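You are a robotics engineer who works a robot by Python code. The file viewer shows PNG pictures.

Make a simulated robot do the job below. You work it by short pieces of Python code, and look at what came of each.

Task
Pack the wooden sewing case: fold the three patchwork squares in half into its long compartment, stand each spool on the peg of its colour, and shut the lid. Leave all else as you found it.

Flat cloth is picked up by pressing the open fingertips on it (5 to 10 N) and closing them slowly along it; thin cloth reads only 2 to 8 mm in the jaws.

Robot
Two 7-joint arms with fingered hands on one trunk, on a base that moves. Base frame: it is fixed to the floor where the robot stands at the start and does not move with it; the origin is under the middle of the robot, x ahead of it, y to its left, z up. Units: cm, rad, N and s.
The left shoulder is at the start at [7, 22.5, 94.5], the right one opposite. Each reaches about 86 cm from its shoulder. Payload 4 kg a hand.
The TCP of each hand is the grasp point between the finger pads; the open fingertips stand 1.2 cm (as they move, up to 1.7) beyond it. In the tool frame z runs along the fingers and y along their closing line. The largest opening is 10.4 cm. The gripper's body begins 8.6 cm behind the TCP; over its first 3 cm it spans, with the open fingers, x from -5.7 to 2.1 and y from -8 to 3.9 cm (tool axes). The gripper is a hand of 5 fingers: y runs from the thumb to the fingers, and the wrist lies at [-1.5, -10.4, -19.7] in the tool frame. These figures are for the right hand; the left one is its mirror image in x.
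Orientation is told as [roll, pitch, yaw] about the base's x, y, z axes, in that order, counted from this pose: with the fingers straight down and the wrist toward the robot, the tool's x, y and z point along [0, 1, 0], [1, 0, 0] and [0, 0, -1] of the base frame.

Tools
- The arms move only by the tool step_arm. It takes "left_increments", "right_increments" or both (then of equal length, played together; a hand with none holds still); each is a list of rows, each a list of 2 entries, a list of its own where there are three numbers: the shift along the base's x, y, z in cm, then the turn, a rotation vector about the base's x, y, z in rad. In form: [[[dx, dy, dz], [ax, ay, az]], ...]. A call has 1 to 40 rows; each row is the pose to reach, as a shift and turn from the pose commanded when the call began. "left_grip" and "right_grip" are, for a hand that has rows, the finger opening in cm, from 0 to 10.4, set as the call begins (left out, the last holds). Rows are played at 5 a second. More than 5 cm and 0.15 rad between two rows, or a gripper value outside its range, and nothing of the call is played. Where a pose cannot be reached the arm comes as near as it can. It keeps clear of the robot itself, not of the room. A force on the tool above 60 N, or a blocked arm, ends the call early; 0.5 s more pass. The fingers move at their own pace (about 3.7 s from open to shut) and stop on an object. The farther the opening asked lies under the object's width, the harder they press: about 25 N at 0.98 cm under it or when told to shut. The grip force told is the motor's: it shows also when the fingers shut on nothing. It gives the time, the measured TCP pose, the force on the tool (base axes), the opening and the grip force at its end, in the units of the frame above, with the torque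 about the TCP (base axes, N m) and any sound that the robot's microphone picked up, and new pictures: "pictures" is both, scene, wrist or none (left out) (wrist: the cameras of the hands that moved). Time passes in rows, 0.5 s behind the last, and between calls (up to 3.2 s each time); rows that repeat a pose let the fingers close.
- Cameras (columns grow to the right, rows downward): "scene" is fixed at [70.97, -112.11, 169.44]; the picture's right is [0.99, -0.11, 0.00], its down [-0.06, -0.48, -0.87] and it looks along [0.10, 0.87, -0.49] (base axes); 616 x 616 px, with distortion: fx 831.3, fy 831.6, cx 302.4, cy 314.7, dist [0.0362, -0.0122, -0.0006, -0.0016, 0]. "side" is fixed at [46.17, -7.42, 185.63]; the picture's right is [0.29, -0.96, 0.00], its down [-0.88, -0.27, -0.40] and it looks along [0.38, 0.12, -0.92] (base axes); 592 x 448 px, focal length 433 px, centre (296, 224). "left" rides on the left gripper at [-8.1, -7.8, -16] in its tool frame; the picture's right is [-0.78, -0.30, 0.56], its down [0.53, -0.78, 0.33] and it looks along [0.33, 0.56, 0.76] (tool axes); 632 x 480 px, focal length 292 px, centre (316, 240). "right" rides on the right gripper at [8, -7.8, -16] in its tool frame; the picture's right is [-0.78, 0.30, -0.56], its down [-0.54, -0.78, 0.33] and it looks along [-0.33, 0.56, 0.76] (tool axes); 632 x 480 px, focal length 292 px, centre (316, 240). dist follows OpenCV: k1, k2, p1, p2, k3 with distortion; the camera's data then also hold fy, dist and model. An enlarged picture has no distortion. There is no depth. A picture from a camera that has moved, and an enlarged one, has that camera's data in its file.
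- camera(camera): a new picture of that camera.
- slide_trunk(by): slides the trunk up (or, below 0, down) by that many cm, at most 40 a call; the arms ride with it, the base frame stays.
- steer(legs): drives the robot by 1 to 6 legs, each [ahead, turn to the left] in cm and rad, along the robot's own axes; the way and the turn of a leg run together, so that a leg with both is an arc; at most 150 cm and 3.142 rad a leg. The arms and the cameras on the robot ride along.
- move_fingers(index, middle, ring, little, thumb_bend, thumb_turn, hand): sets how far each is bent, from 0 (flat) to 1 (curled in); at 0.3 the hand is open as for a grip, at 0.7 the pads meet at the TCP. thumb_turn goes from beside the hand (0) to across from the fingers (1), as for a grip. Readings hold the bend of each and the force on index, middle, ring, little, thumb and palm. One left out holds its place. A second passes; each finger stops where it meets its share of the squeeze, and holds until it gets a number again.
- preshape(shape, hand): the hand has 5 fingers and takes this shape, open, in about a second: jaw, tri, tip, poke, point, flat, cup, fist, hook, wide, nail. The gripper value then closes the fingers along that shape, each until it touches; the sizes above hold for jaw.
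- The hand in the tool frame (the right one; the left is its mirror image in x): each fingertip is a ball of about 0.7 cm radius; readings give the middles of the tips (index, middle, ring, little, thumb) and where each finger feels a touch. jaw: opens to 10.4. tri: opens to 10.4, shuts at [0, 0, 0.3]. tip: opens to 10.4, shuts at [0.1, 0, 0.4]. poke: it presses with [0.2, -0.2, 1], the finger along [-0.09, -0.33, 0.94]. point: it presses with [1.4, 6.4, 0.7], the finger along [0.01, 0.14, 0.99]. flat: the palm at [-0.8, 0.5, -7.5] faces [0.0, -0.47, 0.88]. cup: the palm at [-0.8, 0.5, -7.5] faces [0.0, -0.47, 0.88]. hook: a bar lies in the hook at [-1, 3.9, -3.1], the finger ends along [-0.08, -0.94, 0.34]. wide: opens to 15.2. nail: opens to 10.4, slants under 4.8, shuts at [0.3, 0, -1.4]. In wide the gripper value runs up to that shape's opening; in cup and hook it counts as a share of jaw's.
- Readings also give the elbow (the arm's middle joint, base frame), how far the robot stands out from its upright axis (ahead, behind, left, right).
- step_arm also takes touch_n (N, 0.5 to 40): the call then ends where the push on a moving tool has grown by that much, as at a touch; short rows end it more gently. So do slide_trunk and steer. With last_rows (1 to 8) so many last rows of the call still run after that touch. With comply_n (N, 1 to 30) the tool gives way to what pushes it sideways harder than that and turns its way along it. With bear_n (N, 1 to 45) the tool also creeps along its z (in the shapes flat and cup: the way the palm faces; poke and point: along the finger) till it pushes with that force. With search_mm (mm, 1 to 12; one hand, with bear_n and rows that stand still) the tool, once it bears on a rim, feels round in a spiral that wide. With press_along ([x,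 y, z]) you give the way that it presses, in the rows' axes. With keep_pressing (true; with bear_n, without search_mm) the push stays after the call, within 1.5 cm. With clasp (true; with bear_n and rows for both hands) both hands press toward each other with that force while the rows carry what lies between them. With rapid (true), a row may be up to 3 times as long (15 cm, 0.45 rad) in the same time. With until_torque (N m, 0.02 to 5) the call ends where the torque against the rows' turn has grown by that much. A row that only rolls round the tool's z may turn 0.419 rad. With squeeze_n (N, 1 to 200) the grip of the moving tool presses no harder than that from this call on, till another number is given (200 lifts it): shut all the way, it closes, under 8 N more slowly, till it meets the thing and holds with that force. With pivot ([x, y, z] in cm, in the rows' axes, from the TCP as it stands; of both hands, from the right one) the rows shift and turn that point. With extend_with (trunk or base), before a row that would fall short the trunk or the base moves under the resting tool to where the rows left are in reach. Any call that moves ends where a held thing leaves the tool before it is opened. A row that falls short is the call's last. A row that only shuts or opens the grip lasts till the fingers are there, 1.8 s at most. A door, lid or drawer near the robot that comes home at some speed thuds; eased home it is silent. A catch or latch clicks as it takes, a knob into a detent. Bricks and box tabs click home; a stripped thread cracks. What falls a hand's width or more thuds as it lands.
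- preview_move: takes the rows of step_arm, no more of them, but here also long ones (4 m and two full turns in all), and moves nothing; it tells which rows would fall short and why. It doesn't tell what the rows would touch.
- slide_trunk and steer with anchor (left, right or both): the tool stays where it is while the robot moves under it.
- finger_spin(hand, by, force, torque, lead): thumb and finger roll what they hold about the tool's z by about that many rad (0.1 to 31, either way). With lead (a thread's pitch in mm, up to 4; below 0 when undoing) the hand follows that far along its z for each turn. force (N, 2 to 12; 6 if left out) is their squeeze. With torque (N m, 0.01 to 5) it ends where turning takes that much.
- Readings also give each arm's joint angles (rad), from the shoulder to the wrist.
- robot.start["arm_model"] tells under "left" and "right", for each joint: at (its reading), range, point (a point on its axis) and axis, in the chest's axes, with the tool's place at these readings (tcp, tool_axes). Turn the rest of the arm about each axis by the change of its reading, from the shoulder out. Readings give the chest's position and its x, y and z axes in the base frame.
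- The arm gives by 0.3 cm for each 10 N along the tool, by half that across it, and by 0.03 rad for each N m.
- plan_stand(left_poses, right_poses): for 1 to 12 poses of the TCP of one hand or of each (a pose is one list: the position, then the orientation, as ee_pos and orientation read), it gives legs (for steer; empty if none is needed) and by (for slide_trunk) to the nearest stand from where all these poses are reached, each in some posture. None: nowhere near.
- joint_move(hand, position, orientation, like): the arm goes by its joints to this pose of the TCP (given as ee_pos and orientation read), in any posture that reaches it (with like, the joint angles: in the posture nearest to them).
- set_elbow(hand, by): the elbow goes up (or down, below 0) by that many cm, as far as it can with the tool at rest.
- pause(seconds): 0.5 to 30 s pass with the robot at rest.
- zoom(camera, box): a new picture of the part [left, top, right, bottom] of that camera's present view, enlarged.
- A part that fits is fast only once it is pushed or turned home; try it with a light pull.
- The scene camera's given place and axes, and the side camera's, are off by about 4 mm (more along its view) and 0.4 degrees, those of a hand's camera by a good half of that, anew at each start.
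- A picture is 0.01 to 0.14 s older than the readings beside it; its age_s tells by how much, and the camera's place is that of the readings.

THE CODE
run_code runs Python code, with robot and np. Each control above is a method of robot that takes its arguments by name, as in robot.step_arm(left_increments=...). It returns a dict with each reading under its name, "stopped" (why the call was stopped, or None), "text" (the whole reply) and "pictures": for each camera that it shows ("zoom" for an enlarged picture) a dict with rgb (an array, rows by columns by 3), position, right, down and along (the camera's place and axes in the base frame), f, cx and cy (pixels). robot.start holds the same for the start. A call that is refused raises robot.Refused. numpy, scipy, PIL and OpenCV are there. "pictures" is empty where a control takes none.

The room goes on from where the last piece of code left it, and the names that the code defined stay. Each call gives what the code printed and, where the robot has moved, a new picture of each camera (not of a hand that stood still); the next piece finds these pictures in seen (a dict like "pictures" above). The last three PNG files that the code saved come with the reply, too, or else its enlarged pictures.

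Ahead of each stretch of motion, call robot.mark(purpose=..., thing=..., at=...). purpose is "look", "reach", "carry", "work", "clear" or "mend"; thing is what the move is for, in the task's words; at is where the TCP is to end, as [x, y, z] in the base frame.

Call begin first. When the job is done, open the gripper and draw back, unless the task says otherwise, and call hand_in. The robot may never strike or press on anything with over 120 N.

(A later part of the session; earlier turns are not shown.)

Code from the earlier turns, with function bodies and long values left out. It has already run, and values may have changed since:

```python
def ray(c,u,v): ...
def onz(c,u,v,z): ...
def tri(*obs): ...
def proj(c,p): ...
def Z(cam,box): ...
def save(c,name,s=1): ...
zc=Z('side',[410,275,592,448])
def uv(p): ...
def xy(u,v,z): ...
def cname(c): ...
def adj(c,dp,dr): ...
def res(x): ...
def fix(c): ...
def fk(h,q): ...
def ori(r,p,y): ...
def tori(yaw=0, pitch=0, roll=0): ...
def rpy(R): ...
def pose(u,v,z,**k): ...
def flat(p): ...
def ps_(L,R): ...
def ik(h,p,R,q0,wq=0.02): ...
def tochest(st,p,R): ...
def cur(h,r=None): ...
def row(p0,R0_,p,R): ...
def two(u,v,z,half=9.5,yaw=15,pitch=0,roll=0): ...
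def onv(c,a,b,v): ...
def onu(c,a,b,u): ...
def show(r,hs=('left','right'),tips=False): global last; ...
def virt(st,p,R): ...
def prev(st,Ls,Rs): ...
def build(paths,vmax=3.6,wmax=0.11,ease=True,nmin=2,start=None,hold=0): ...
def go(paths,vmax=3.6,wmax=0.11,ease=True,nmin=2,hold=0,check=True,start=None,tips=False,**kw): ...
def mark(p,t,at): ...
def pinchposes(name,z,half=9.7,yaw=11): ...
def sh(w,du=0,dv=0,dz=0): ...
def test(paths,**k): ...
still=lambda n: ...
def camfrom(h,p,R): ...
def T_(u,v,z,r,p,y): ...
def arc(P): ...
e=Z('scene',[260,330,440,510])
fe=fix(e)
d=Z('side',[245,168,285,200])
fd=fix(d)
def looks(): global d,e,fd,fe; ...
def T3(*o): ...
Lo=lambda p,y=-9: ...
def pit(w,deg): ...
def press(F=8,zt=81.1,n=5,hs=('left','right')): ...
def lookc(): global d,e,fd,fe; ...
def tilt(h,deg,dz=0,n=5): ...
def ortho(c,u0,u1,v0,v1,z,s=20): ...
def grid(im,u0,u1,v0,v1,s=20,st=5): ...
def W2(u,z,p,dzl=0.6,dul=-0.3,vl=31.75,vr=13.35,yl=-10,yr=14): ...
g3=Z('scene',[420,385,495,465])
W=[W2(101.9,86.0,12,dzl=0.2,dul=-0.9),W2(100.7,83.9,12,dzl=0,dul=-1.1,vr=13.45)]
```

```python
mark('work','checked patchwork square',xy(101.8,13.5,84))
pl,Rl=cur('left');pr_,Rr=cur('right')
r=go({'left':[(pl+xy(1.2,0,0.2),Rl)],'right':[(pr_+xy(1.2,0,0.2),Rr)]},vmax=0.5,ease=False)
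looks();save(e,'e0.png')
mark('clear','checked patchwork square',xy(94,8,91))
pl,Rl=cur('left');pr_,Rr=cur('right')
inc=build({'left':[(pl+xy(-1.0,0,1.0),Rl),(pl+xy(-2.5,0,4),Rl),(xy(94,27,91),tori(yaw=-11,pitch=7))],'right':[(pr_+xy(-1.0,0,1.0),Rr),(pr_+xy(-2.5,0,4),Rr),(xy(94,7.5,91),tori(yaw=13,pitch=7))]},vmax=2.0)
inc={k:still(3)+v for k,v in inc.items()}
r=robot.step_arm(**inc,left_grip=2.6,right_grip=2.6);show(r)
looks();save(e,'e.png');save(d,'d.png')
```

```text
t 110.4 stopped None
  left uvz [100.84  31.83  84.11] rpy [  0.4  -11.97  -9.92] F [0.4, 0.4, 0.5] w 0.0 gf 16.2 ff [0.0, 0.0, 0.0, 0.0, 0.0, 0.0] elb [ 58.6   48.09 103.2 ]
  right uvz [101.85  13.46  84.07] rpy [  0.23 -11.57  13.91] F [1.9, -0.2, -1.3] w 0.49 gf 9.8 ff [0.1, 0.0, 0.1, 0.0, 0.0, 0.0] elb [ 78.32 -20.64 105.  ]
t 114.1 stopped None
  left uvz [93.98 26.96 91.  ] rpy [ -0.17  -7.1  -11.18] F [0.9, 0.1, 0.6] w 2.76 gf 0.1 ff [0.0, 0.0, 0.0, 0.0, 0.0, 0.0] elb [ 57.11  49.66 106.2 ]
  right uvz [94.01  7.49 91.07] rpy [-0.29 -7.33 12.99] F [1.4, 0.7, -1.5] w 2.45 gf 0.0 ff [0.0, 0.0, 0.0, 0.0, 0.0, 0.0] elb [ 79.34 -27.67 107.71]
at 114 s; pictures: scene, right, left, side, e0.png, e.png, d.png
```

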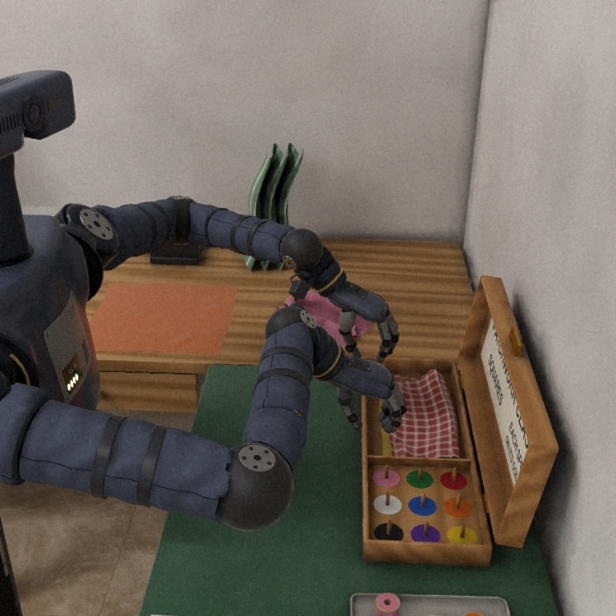

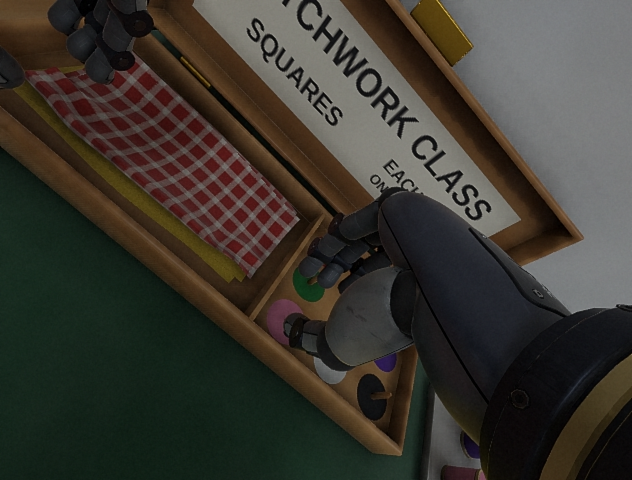

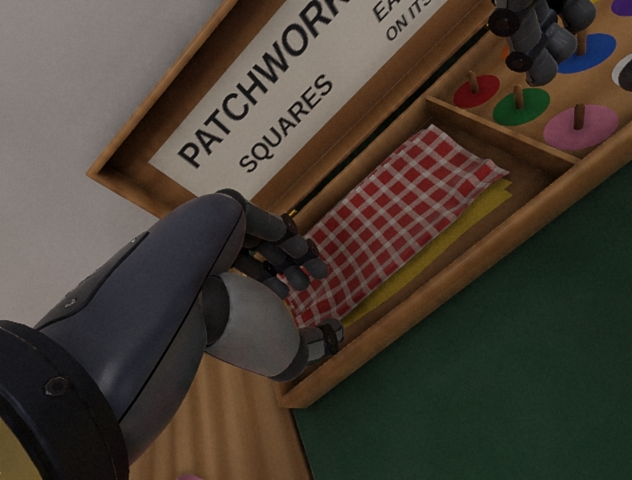

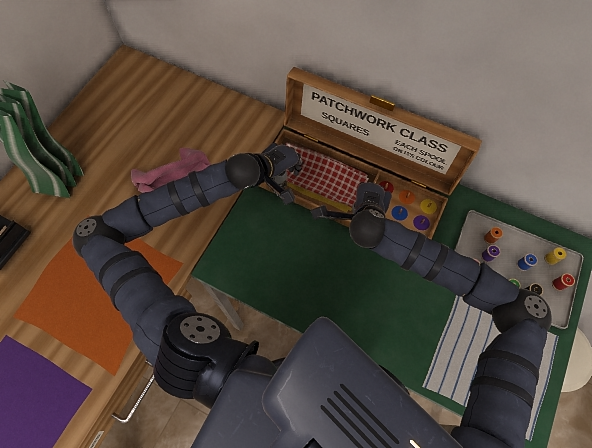

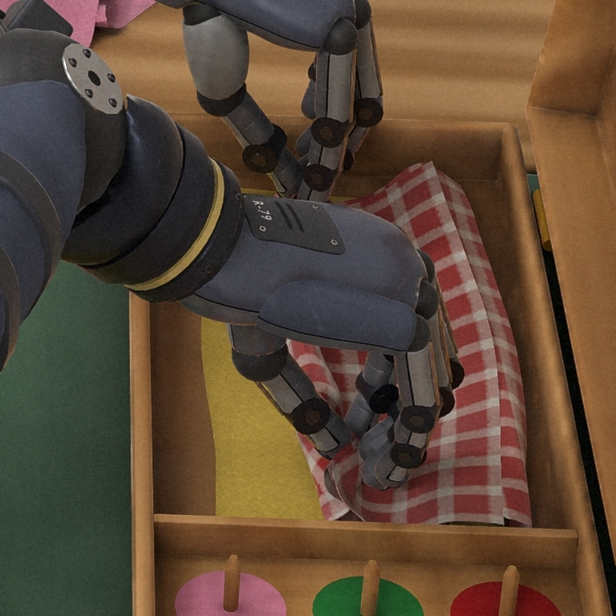

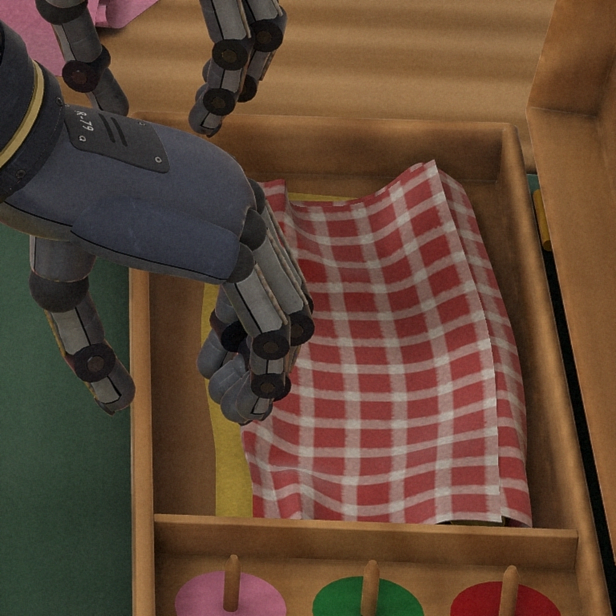

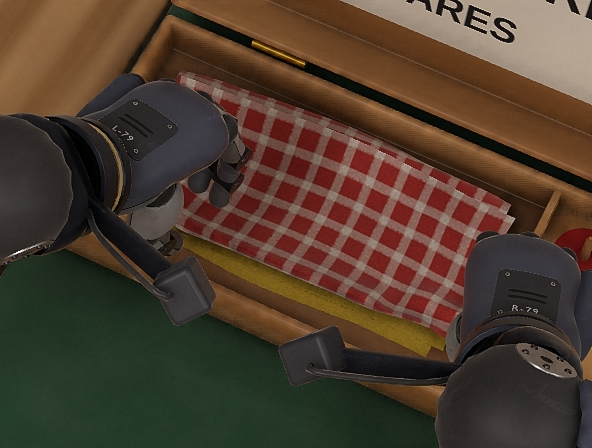

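```python
B=(62,95,-51,-18);save(grid(ortho(fix(zc),*B,80),*B),'o.png')
Lp,Rp=pinchposes('stripe',81.2,half=9.6);Lp=sh(pit(Lp,0.5),0.2);Rp=sh(pit(Rp,0.4),0.2);print(uv(Lp[0]),uv(Rp[0]))
paths={'left':[sh(Lp,11,25,10),sh(Lp,4,4,5),sh(Lp,0,0,0.5)],'right':[sh(Rp,11,25,10),sh(Rp,4,4,5),sh(Rp,0,0,0.5)]}
test(paths,vmax=4)
```

```text
[ 77.47 -24.89  81.2 ] [ 77.7  -44.09  81.2 ]
17 rows: every row is in reach
at 114 s; pictures: scene, side, o.png
```

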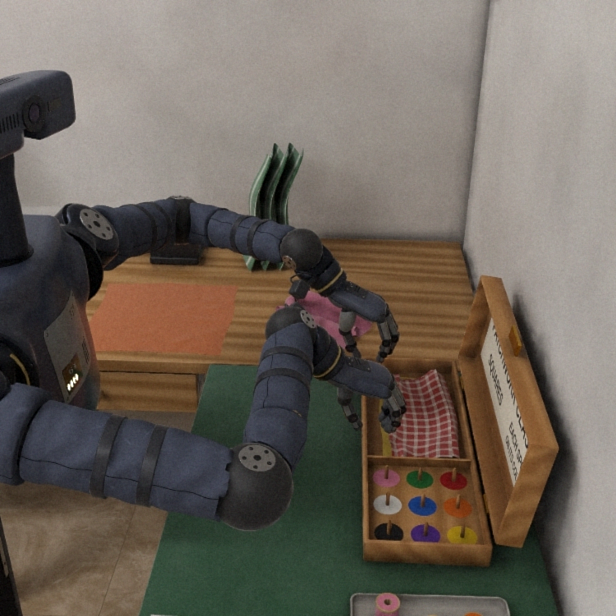

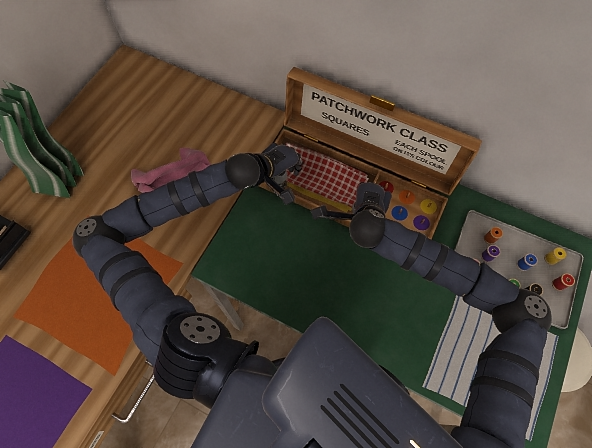

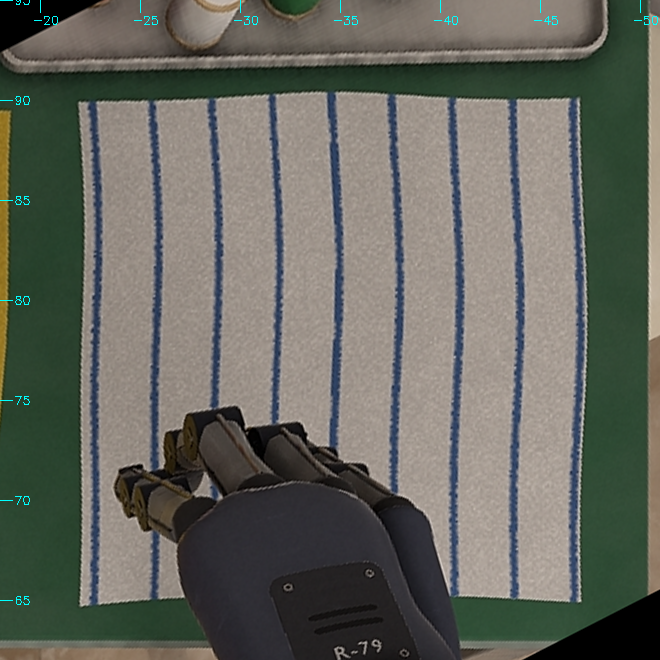

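```python
Lp=sh(Lp,0,-0.2);Rp=sh(Rp,0,-0.2)
paths={'left':[sh(Lp,11,25,10),sh(Lp,4,4,5),sh(Lp,0,0,0.5)],'right':[sh(Rp,11,25,10),sh(Rp,4,4,5),sh(Rp,0,0,0.5)]}
mark('reach','striped patchwork square',Rp[0])
r=go(paths,vmax=4,left_grip=5.5,right_grip=5.5,tips=True)
mark('work','striped patchwork square',Rp[0])
r=press(8,81.08,5)
def lookst():
    global d,fd
    d=Z('side',[410,275,592,448]);fd=fix(d)
lookst()
```

```text
t 118.0 stopped None
  left uvz [ 77.47 -25.18  81.69] rpy [  0.11  -0.69 -10.21] F [0.8, 1.8, 2.3] w 5.35 gf 0.1 ff [0.0, 0.1, 0.1, 0.0, 0.0, 0.0] elb [74.36  8.41 99.4 ]
    tips [[-0.63, 3.37, 0.41], [1.11, 3.45, 0.45], [2.71, 3.48, 0.01], [4.27, 3.72, -1.26], [-0.01, -3.55, 0.32]] q [1.073, -0.278, -1.627, 1.592, 0.433, -1.712, 1.602]
  right uvz [ 77.63 -44.33  81.64] rpy [-0.23 -0.4  11.79] F [0.4, -0.2, -0.5] w 5.49 gf 0.1 ff [0.0, 0.0, 0.0, 0.1, 0.0, 0.0] elb [ 42.68 -58.43 116.6 ]
    tips [[0.6, 3.4, 0.39], [-1.05, 3.53, 0.47], [-2.64, 3.54, -0.06], [-4.16, 3.71, -1.18], [-0.03, -3.67, 0.25]] q [1.08, 1.784, -1.637, 2.19, 0.949, -0.463, 0.543]
t 119.5 stopped None
  left uvz [ 77.36 -25.1   81.26] rpy [ -0.17  -0.29 -10.21] F [0.5, -0.5, 7.0] w 5.46 gf 0.1 ff [0.1, 0.1, 0.0, 0.0, 0.0, 0.0] elb [74.25  8.49 99.1 ]
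    tips [[-0.63, 3.37, 0.41], [1.11, 3.45, 0.45], [2.71, 3.48, 0.01], [4.27, 3.72, -1.26], [-0.01, -3.55, 0.32]] q [1.063, -0.274, -1.628, 1.587, 0.431, -1.702, 1.6]
  right uvz [ 77.68 -44.23  81.22] rpy [-0.29 -0.4  11.79] F [0.1, -1.2, 10.1] w 5.6 gf 0.1 ff [0.0, 0.1, 0.1, 0.0, 1.8, 0.0] elb [ 42.99 -58.48 116.4 ]
    tips [[0.69, 3.46, 0.35], [-1.05, 3.53, 0.47], [-2.64, 3.54, -0.06], [-4.16, 3.71, -1.18], [-0.09, -3.65, 0.25]] q [1.079, 1.77, -1.646, 2.182, 0.92, -0.461, 0.567]
[[0.18, 0.27, -0.15], [0.08, 0.31, -0.01]]
at 120 s; pictures: scene, right, left, side, 263_zoom.png
```

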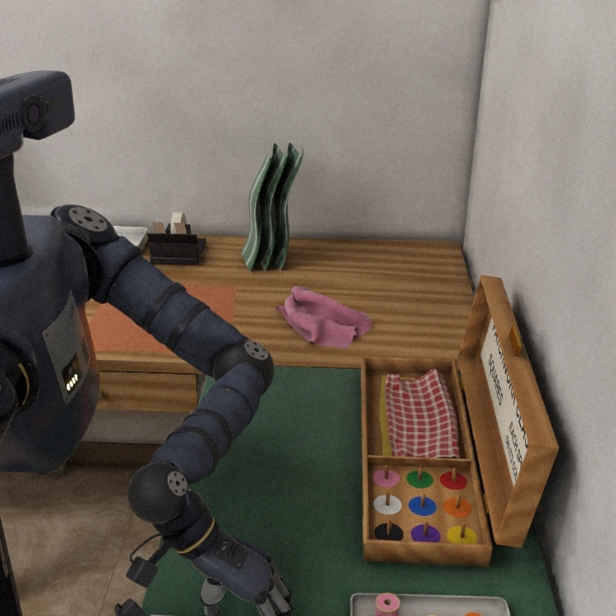

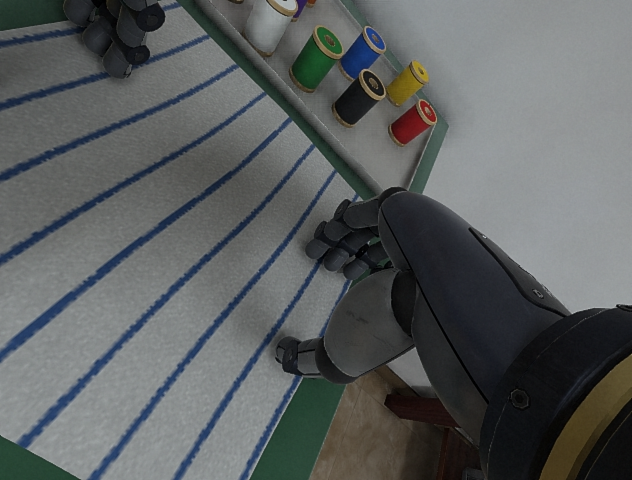

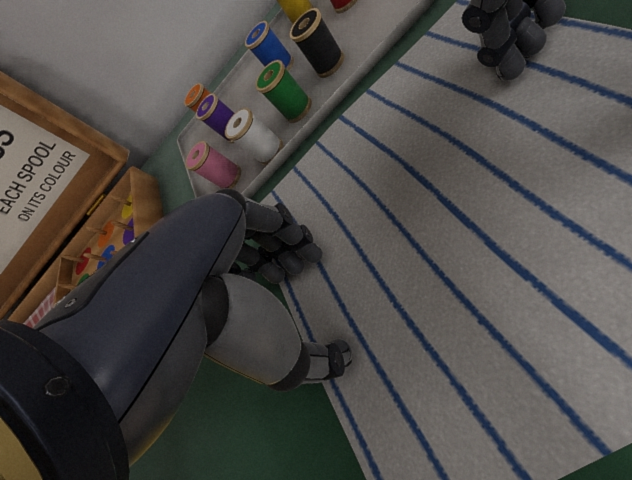

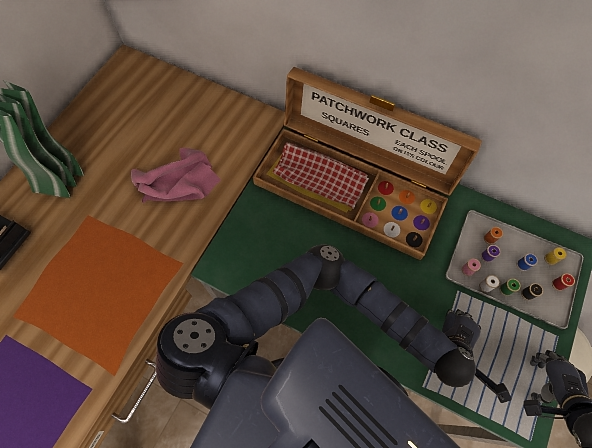

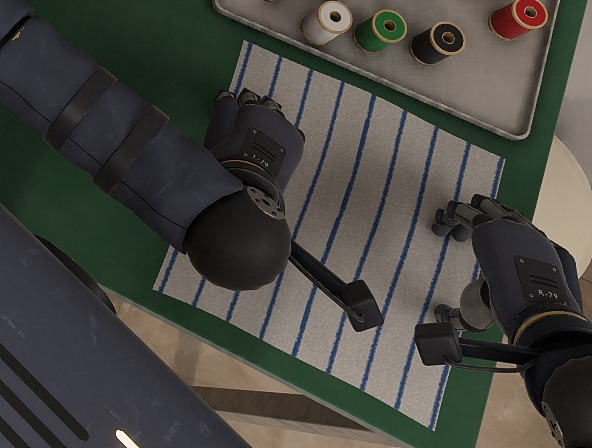

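```python
r3_sp=Z('right',[235,0,455,165]);l3_sp=Z('left',[170,0,370,200]);save(r3_sp,'a.png');save(l3_sp,'b.png')
r=robot.step_arm(left_increments=tilt('left',-0.5,-0.08),right_increments=tilt('right',-0.4,-0.03),bear_n=9,left_grip=3.4,right_grip=3.4,squeeze_n=7.9);show(r,tips=True);print(r['left_moment'],r['right_moment'])
lookst();save(d,'d.png')
```

```text
t 121.0 stopped stopped in row 5 (left hand): the held thing left the tool; the commanded pose is now the measured one
  left uvz [ 77.76 -25.15  81.2 ] rpy [ -0.29  -0.69 -10.1 ] F [2.1, -0.7, 6.5] w 3.08 gf 8.0 ff [0.0, 0.0, 0.0, 0.0, 0.0, 0.1] elb [74.23  8.59 99.1 ]
    tips [[-0.57, 2.35, 0.41], [1.13, 2.4, 0.31], [2.79, 2.2, 0.04], [4.32, 2.4, -1.14], [-0.07, -1.23, 0.08]] q [1.065, -0.272, -1.628, 1.585, 0.422, -1.696, 1.6]
  right uvz [ 77.89 -44.26  81.16] rpy [-0.17 -0.52 11.91] F [2.4, 3.0, -0.7] w 3.04 gf 8.1 ff [0.0, 0.0, 0.1, 0.0, 0.1, 0.1] elb [ 43.09 -58.46 116.4 ]
    tips [[0.57, 2.05, 0.3], [-1.1, 2.15, 0.31], [-2.66, 1.89, -0.08], [-4.24, 2.13, -1.24], [0.11, -1.62, 0.04]] q [1.075, 1.77, -1.644, 2.178, 0.925, -0.452, 0.562]
[0.0, 0.12, -0.15] [-0.08, -0.32, -0.15]
at 121 s; pictures: scene, right, left, side, a.png, b.png, d.png
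```

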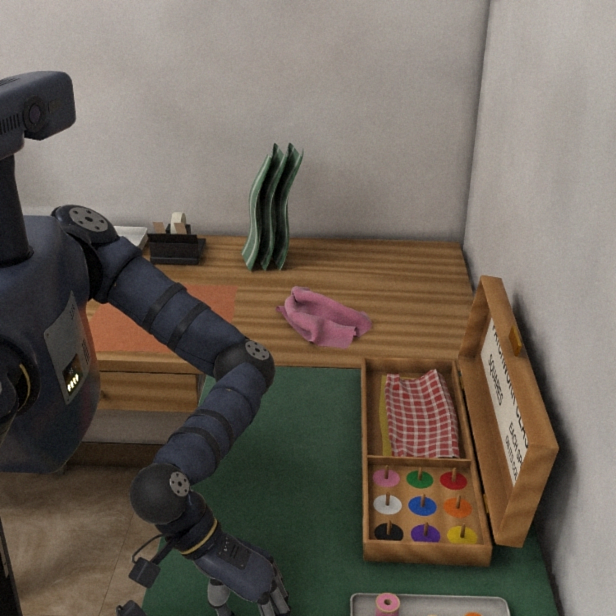

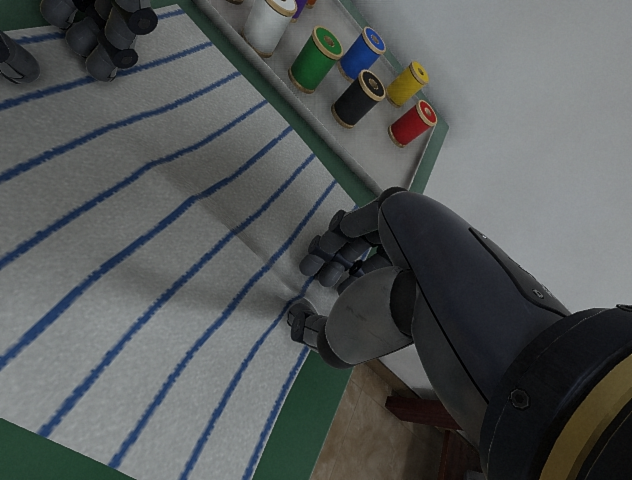

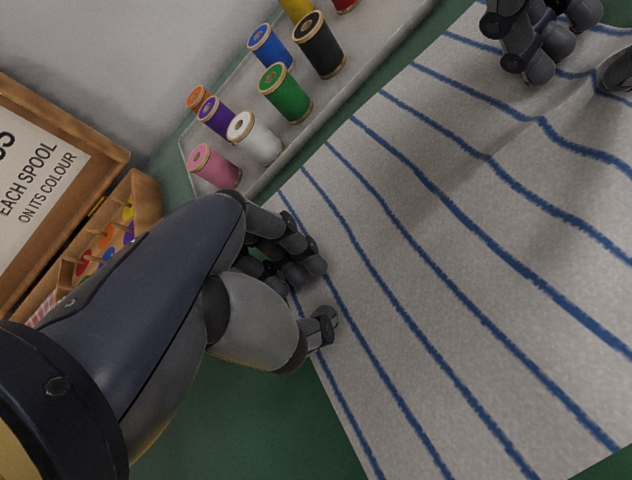

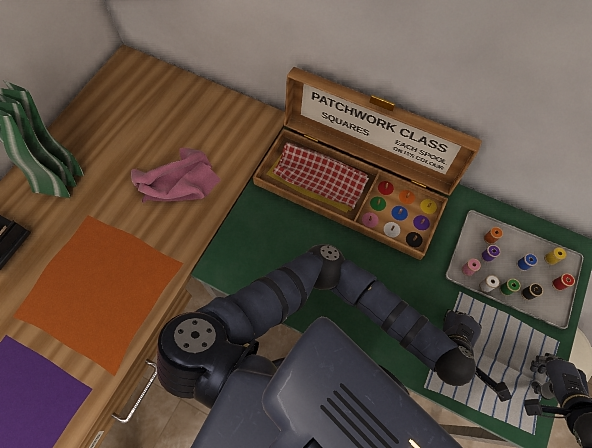

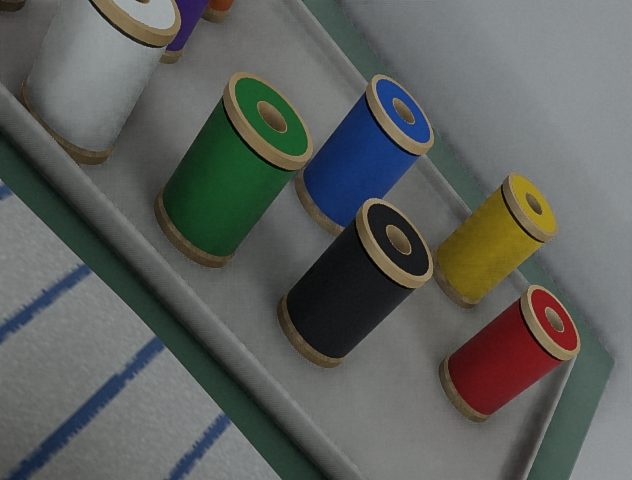

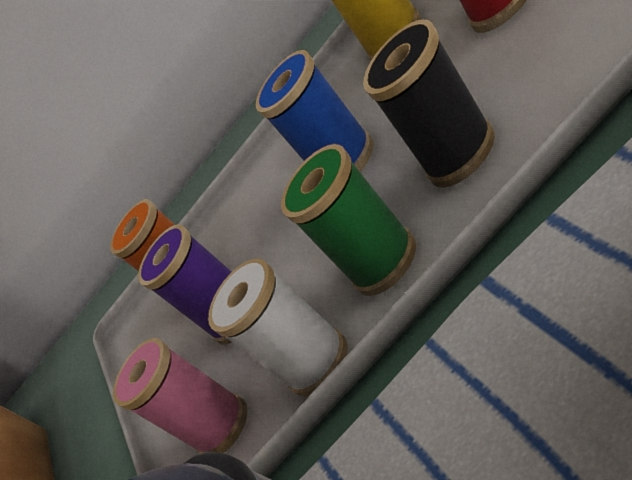

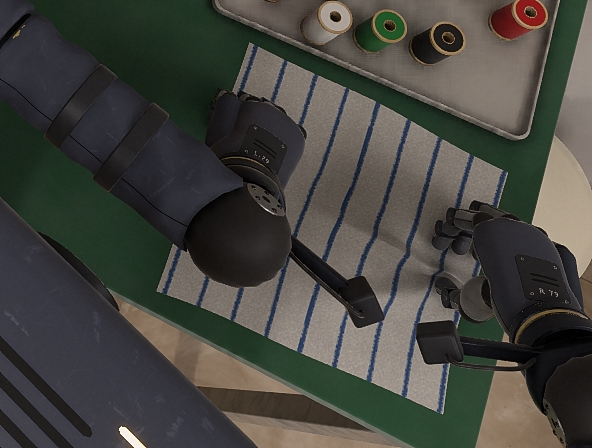

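```python
mark('mend','striped patchwork square',xy(77.7,-25.1,82.6))
pl,Rl=cur('left');pr_,Rr=cur('right')
Rt=tori(yaw=-10.5,pitch=1.8)
inc=build({'left':[(xy(77.8,-25.1,82.6),Rt)],'right':[pit((pr_+xy(0,0,-0.08),Rr),2.0)]},vmax=0.7,ease=False,hold=3)
r=robot.step_arm(**inc,left_grip=5.6);show(r,tips=True)
mark('work','striped patchwork square',xy(78.5,-44.2,81.2))
rows=[[[float(a) for a in xy(x,0,-0.05)],[0,0,0]] for x in (0,0.2,0.5,0.7,0.7,0.7,0.7,0.7,0.7)]
r=robot.step_arm(right_increments=rows,bear_n=8,right_grip=0,squeeze_n=10);show(r,hs=['right'],tips=True);print(r['right_moment'])
lookst();g2=Z('left',[460,0,632,130]);g1=Z('right',[200,200,400,420])
```

```text
t 122.5 stopped None
  left uvz [ 77.7  -25.11  82.53] rpy [  0.11  -1.72 -10.61] F [-0.1, 0.3, 0.1] w 5.67 gf 0.1 ff [0.1, 0.0, 0.0, 0.0, 0.0, 0.0] elb [74.46  8.43 99.6 ]
    tips [[-0.62, 3.43, 0.39], [1.1, 3.68, 0.36], [2.73, 3.58, 0.0], [4.31, 3.76, -1.18], [0.0, -3.53, 0.25]] q [1.082, -0.276, -1.616, 1.607, 0.424, -1.723, 1.592]
  right uvz [ 77.79 -44.26  81.21] rpy [-0.4  -1.78 12.02] F [2.6, 2.1, 5.9] w 2.2 gf 0.8 ff [0.1, 0.1, 0.1, 0.1, 0.7, 0.0] elb [ 42.78 -58.41 116.5 ]
    tips [[0.58, 1.79, 0.49], [-1.08, 1.78, 0.4], [-2.7, 1.27, 0.04], [-4.35, 1.48, -1.26], [-0.02, -1.52, 0.22]] q [1.08, 1.778, -1.663, 2.185, 0.871, -0.426, 0.6]
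t 123.6 stopped stopped in row 1 (right hand): the held thing left the tool; the commanded pose is now the measured one
  right uvz [ 77.65 -44.24  81.12] rpy [-0.4  -1.6  11.91] F [0.9, 0.4, -0.5] w 1.15 gf 10.7 ff [0.0, 0.0, 0.0, 0.1, 0.0, 0.0] elb [ 42.78 -58.41 116.5 ]
    tips [[0.63, 0.9, 0.37], [-1.1, 0.93, 0.25], [-2.71, 0.92, -0.05], [-4.27, 1.14, -1.19], [0.16, -0.59, 0.0]] q [1.079, 1.78, -1.663, 2.189, 0.867, -0.431, 0.606]
[0.1, -0.21, -0.14]
at 124 s; pictures: scene, right, left, side, 272_zoom.png, 273_zoom.png, 274_zoom.png
```

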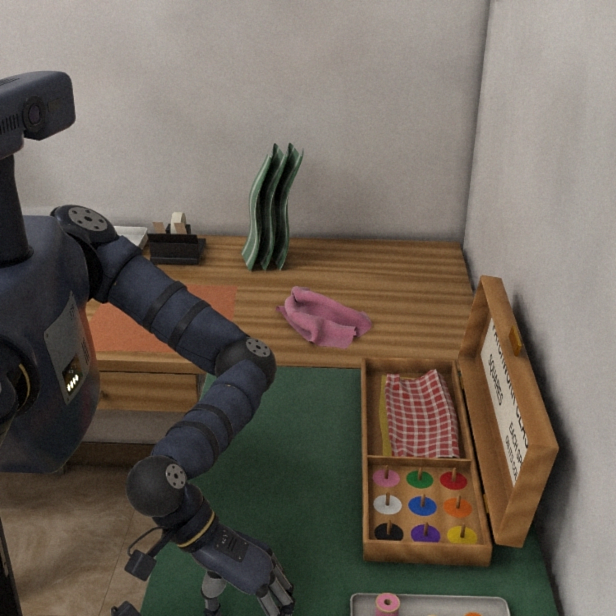

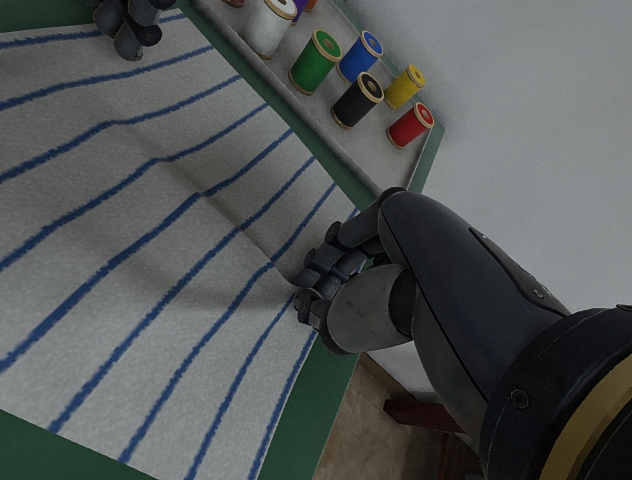

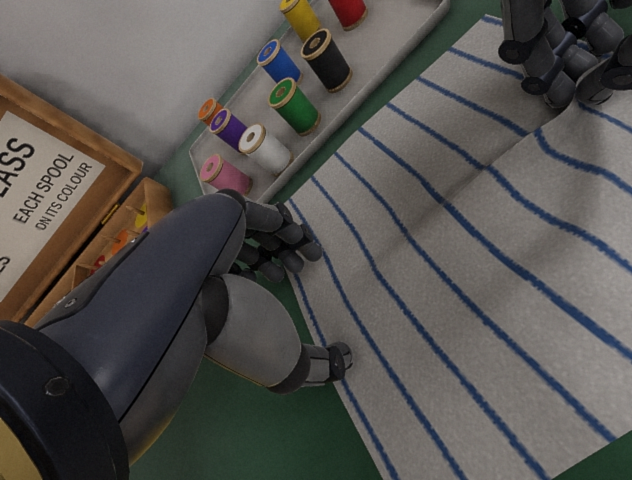

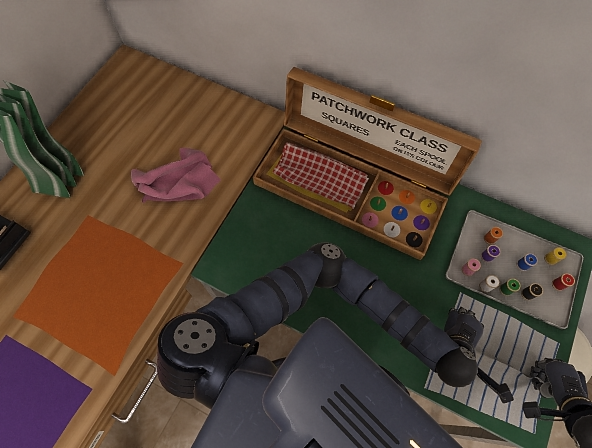

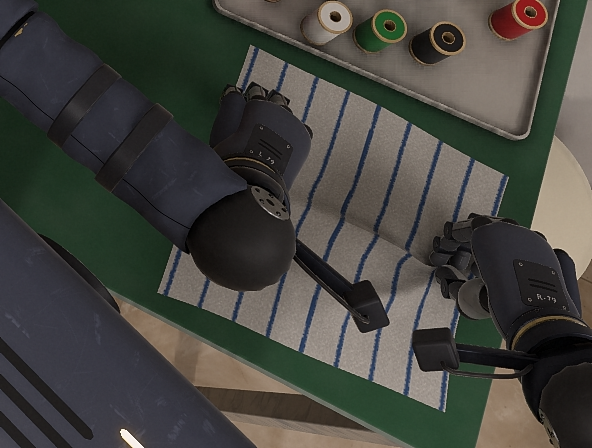

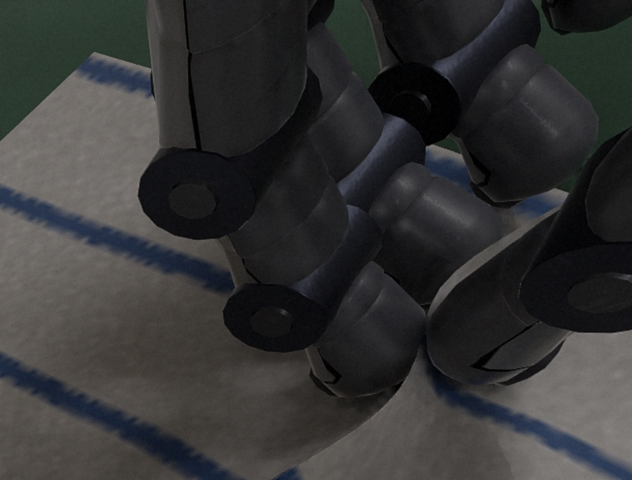

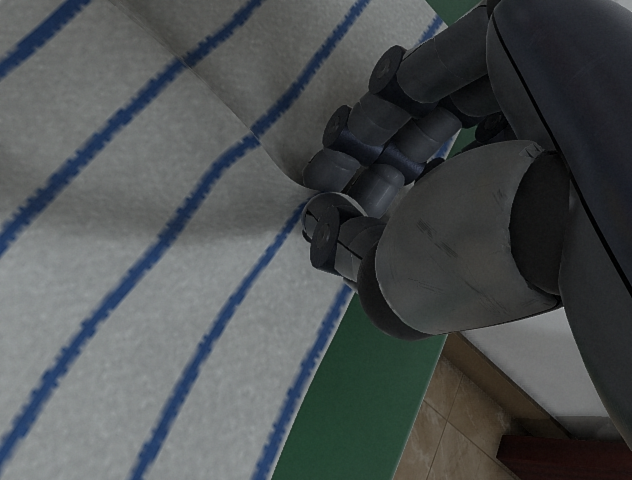

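```python
mark('carry','striped patchwork square',xy(77.8,-44.2,83.3))
pr_,Rr=cur('right')
inc=build({'right':[(pr_+xy(0.2,0,2.2),Rr)]},vmax=0.6)
r=robot.step_arm(**{k:still(1)+v for k,v in inc.items()},right_grip=0,squeeze_n=10);show(r,hs=['right'],tips=True)
lookst();g2=Z('left',[460,0,632,130]);g1=Z('left',[220,150,520,480])
```

```text
t 125.6 stopped None
  right uvz [ 77.87 -44.28  83.27] rpy [-0.4  -1.6  11.91] F [1.6, 1.2, -0.3] w 0.7 gf 10.2 ff [0.0, 0.0, 0.0, 0.0, 0.1, 0.1] elb [ 41.94 -58.26 117.1 ]
    tips [[0.63, 0.9, 0.37], [-1.09, 0.75, 0.24], [-2.75, 0.41, 0.08], [-4.39, 0.68, -1.21], [0.2, -0.37, -0.03]] q [1.072, 1.81, -1.587, 2.215, 0.986, -0.471, 0.518]
at 126 s; pictures: scene, right, side, 277_zoom.png, 278_zoom.png, 279_zoom.png
```

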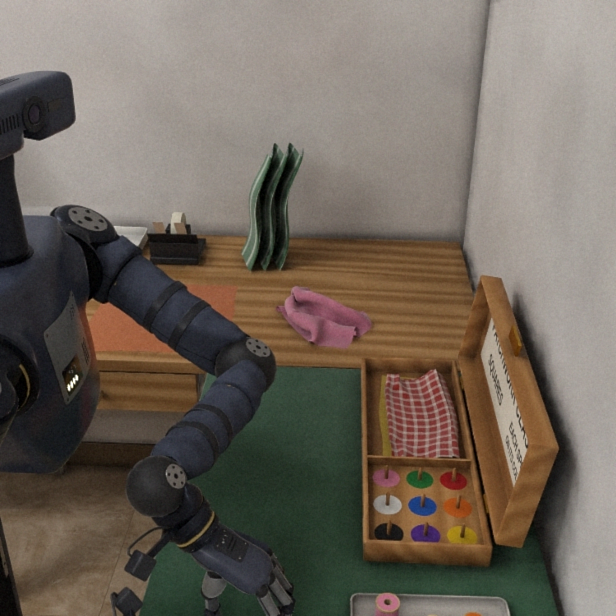

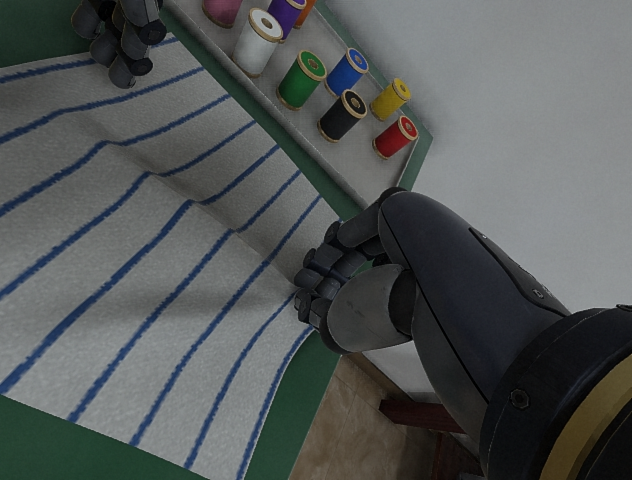

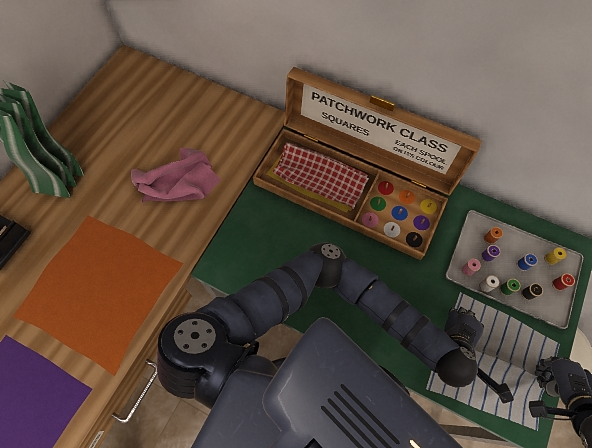

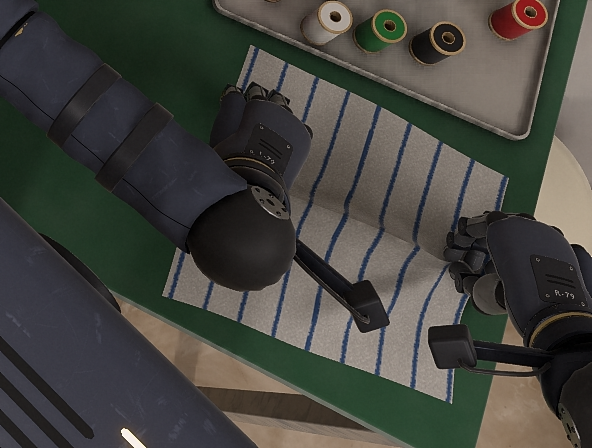

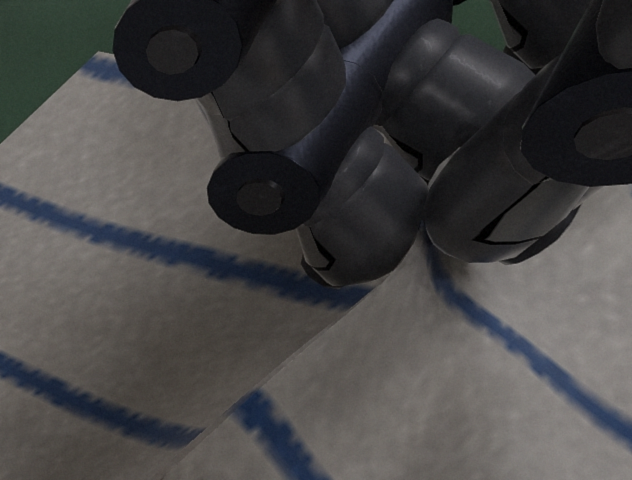

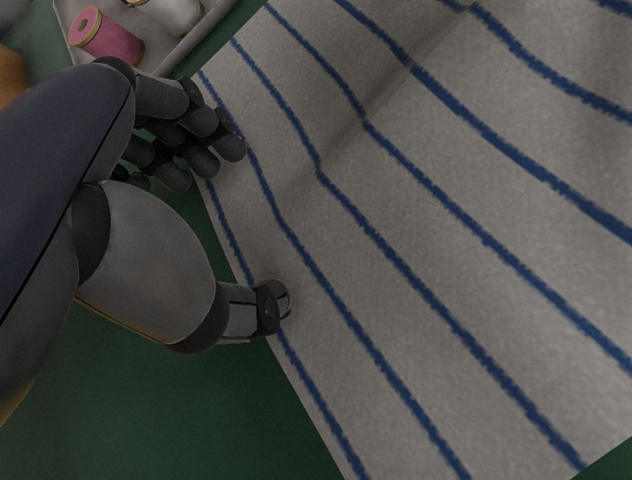

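```python
print([uv(onz(fd,*p,80)) for p in [(250,44),(508,177),(452,404),(162,295)]])
Lc=robot.camera(camera='left')['pictures']['left']
print('crest',T3((g1,318,171),(seen['right'],105,141)),T3((g1,366,123),(seen['right'],148,173)),T3((g1,413,65),(seen['right'],190,201)),uv(onz(g1,278,216,80.4)))
print('left edge',uv(onz(g1,225,260,80)),uv(onz(g1,268,338,80)))
```

```text
[array([ 89.77, -22.61,  80.  ]), array([ 88.57, -47.59,  80.  ]), array([ 67.63, -47.85,  80.  ]), array([ 64.62, -22.95,  80.  ])]
crest (array([ 78.29, -28.23,  79.7 ]), [0.13, 0.13]) (array([ 78.29, -31.47,  80.27]), [0.09, 0.09]) (array([ 78.39, -34.61,  81.13]), [0.14, 0.14]) [ 77.62 -25.45  80.4 ]
left edge [ 77.88 -21.63  80.  ] [ 73.55 -21.91  80.  ]
at 126 s; pictures: none, as the robot has not moved
```

```python
mark('mend','striped patchwork square',xy(77.6,-25.4,81.2))
pl,Rl=cur('left');dv=xy(-0.1,-0.25,81.25-pl[2])
rows=[[[float(a) for a in dv*k],[0,0,0]] for k in (.5,.85,1,1,1,1)]
r=robot.step_arm(left_increments=rows,bear_n=8);show(r,hs=['left'],tips=True);print(r['left_moment'])
r=robot.step_arm(left_increments=still(5),bear_n=9,left_grip=2.8,squeeze_n=7.9);show(r,hs=['left'],tips=True);print(r['left_moment'])
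lookst();g1=Z('right',[0,0,200,160]);g2=Z('left',[212,180,432,400])
```

```text
t 127.1 stopped None
  left uvz [ 77.59 -25.42  81.29] rpy [  0.    -1.32 -10.61] F [0.2, 2.2, 10.6] w 5.67 gf 0.0 ff [0.0, 0.0, 0.0, 0.0, 0.4, 0.1] elb [74.08  8.26 99.  ]
    tips [[-0.62, 3.43, 0.39], [1.1, 3.68, 0.36], [2.73, 3.58, 0.0], [4.31, 3.76, -1.18], [0.13, -3.56, 0.34]] q [1.059, -0.281, -1.63, 1.58, 0.408, -1.698, 1.59]
[0.1, 0.4, -0.18]
t 129.9 stopped None
  left uvz [ 77.53 -25.47  81.23] rpy [ -0.11  -1.38 -10.61] F [-0.9, -0.1, 9.1] w 1.85 gf 0.6 ff [0.0, 0.0, 0.0, 0.0, 5.5, 0.0] elb [74.08  8.26 98.9 ]
    tips [[-0.54, 1.2, 0.45], [1.08, 1.34, 0.44], [2.62, 0.68, 0.09], [4.15, 0.99, -1.2], [0.01, -2.15, 0.24]] q [1.056, -0.281, -1.632, 1.581, 0.405, -1.698, 1.593]
[0.1, 0.34, -0.13]
at 130 s; pictures: scene, left, side, 284_zoom.png, 285_zoom.png, 286_zoom.png
```

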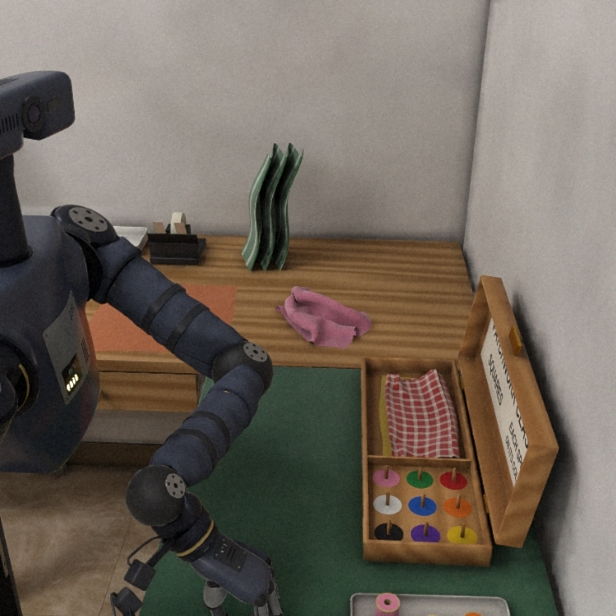

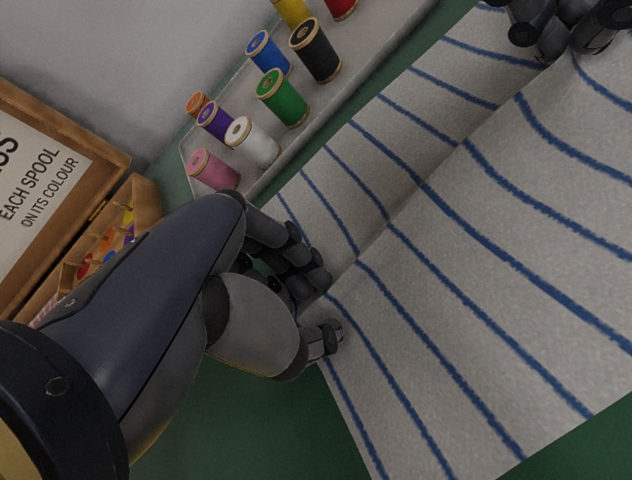

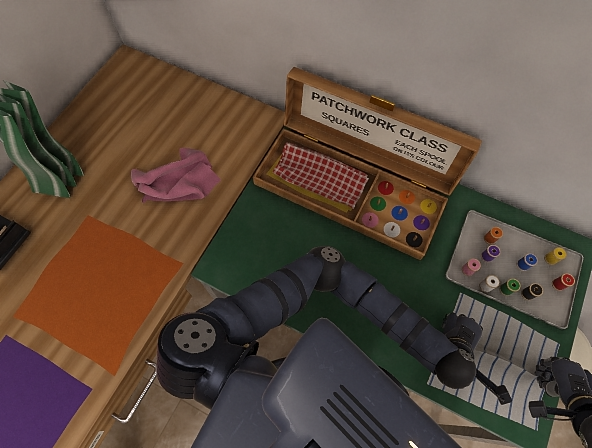

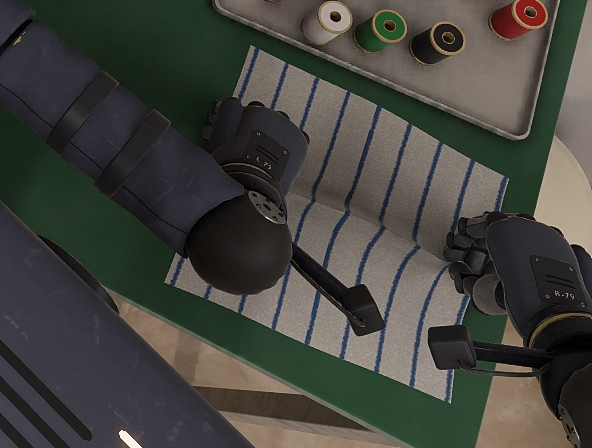

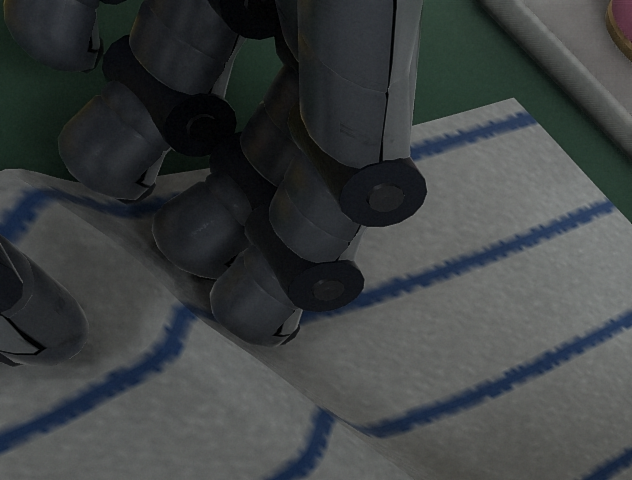

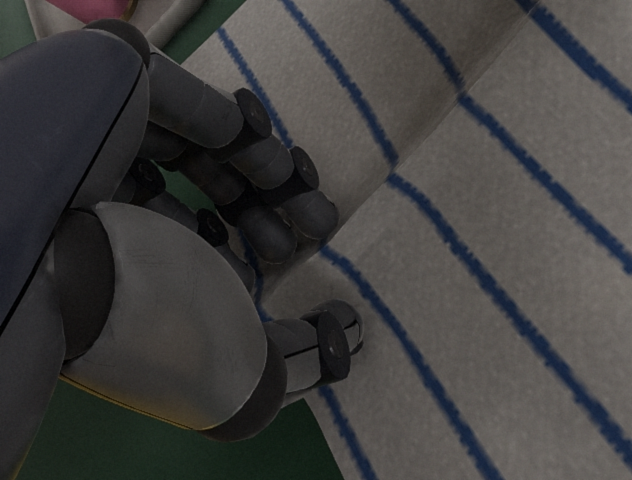

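```python
rows=[[[float(a) for a in xy(x,0,0)],[0,0,0]] for x in (0.2,0.4,0.5,0.5,0.5,0.5,0.5)]
r=robot.step_arm(left_increments=rows,bear_n=8,left_grip=0,squeeze_n=10);show(r,hs=['left'],tips=True);print(r['left_moment'])
lookst();g1=Z('right',[0,0,200,160]);g2=Z('left',[212,180,432,400])
```

```text
t 131.8 stopped None
  left uvz [ 78.17 -25.47  81.19] rpy [ -0.17  -1.78 -10.61] F [0.5, 0.8, 8.6] w 0.24 gf 10.3 ff [0.1, 0.1, 0.0, 0.0, 0.4, 0.1] elb [74.16  8.38 99.  ]
    tips [[-0.59, 0.41, 0.37], [1.05, 0.22, 0.29], [2.7, 0.03, 0.12], [4.35, 0.07, -1.25], [-0.09, -0.96, 0.21]] q [1.059, -0.276, -1.63, 1.571, 0.398, -1.686, 1.587]
[-0.12, 0.01, -0.19]
at 132 s; pictures: scene, left, side, 289_zoom.png, 290_zoom.png, 291_zoom.png
```

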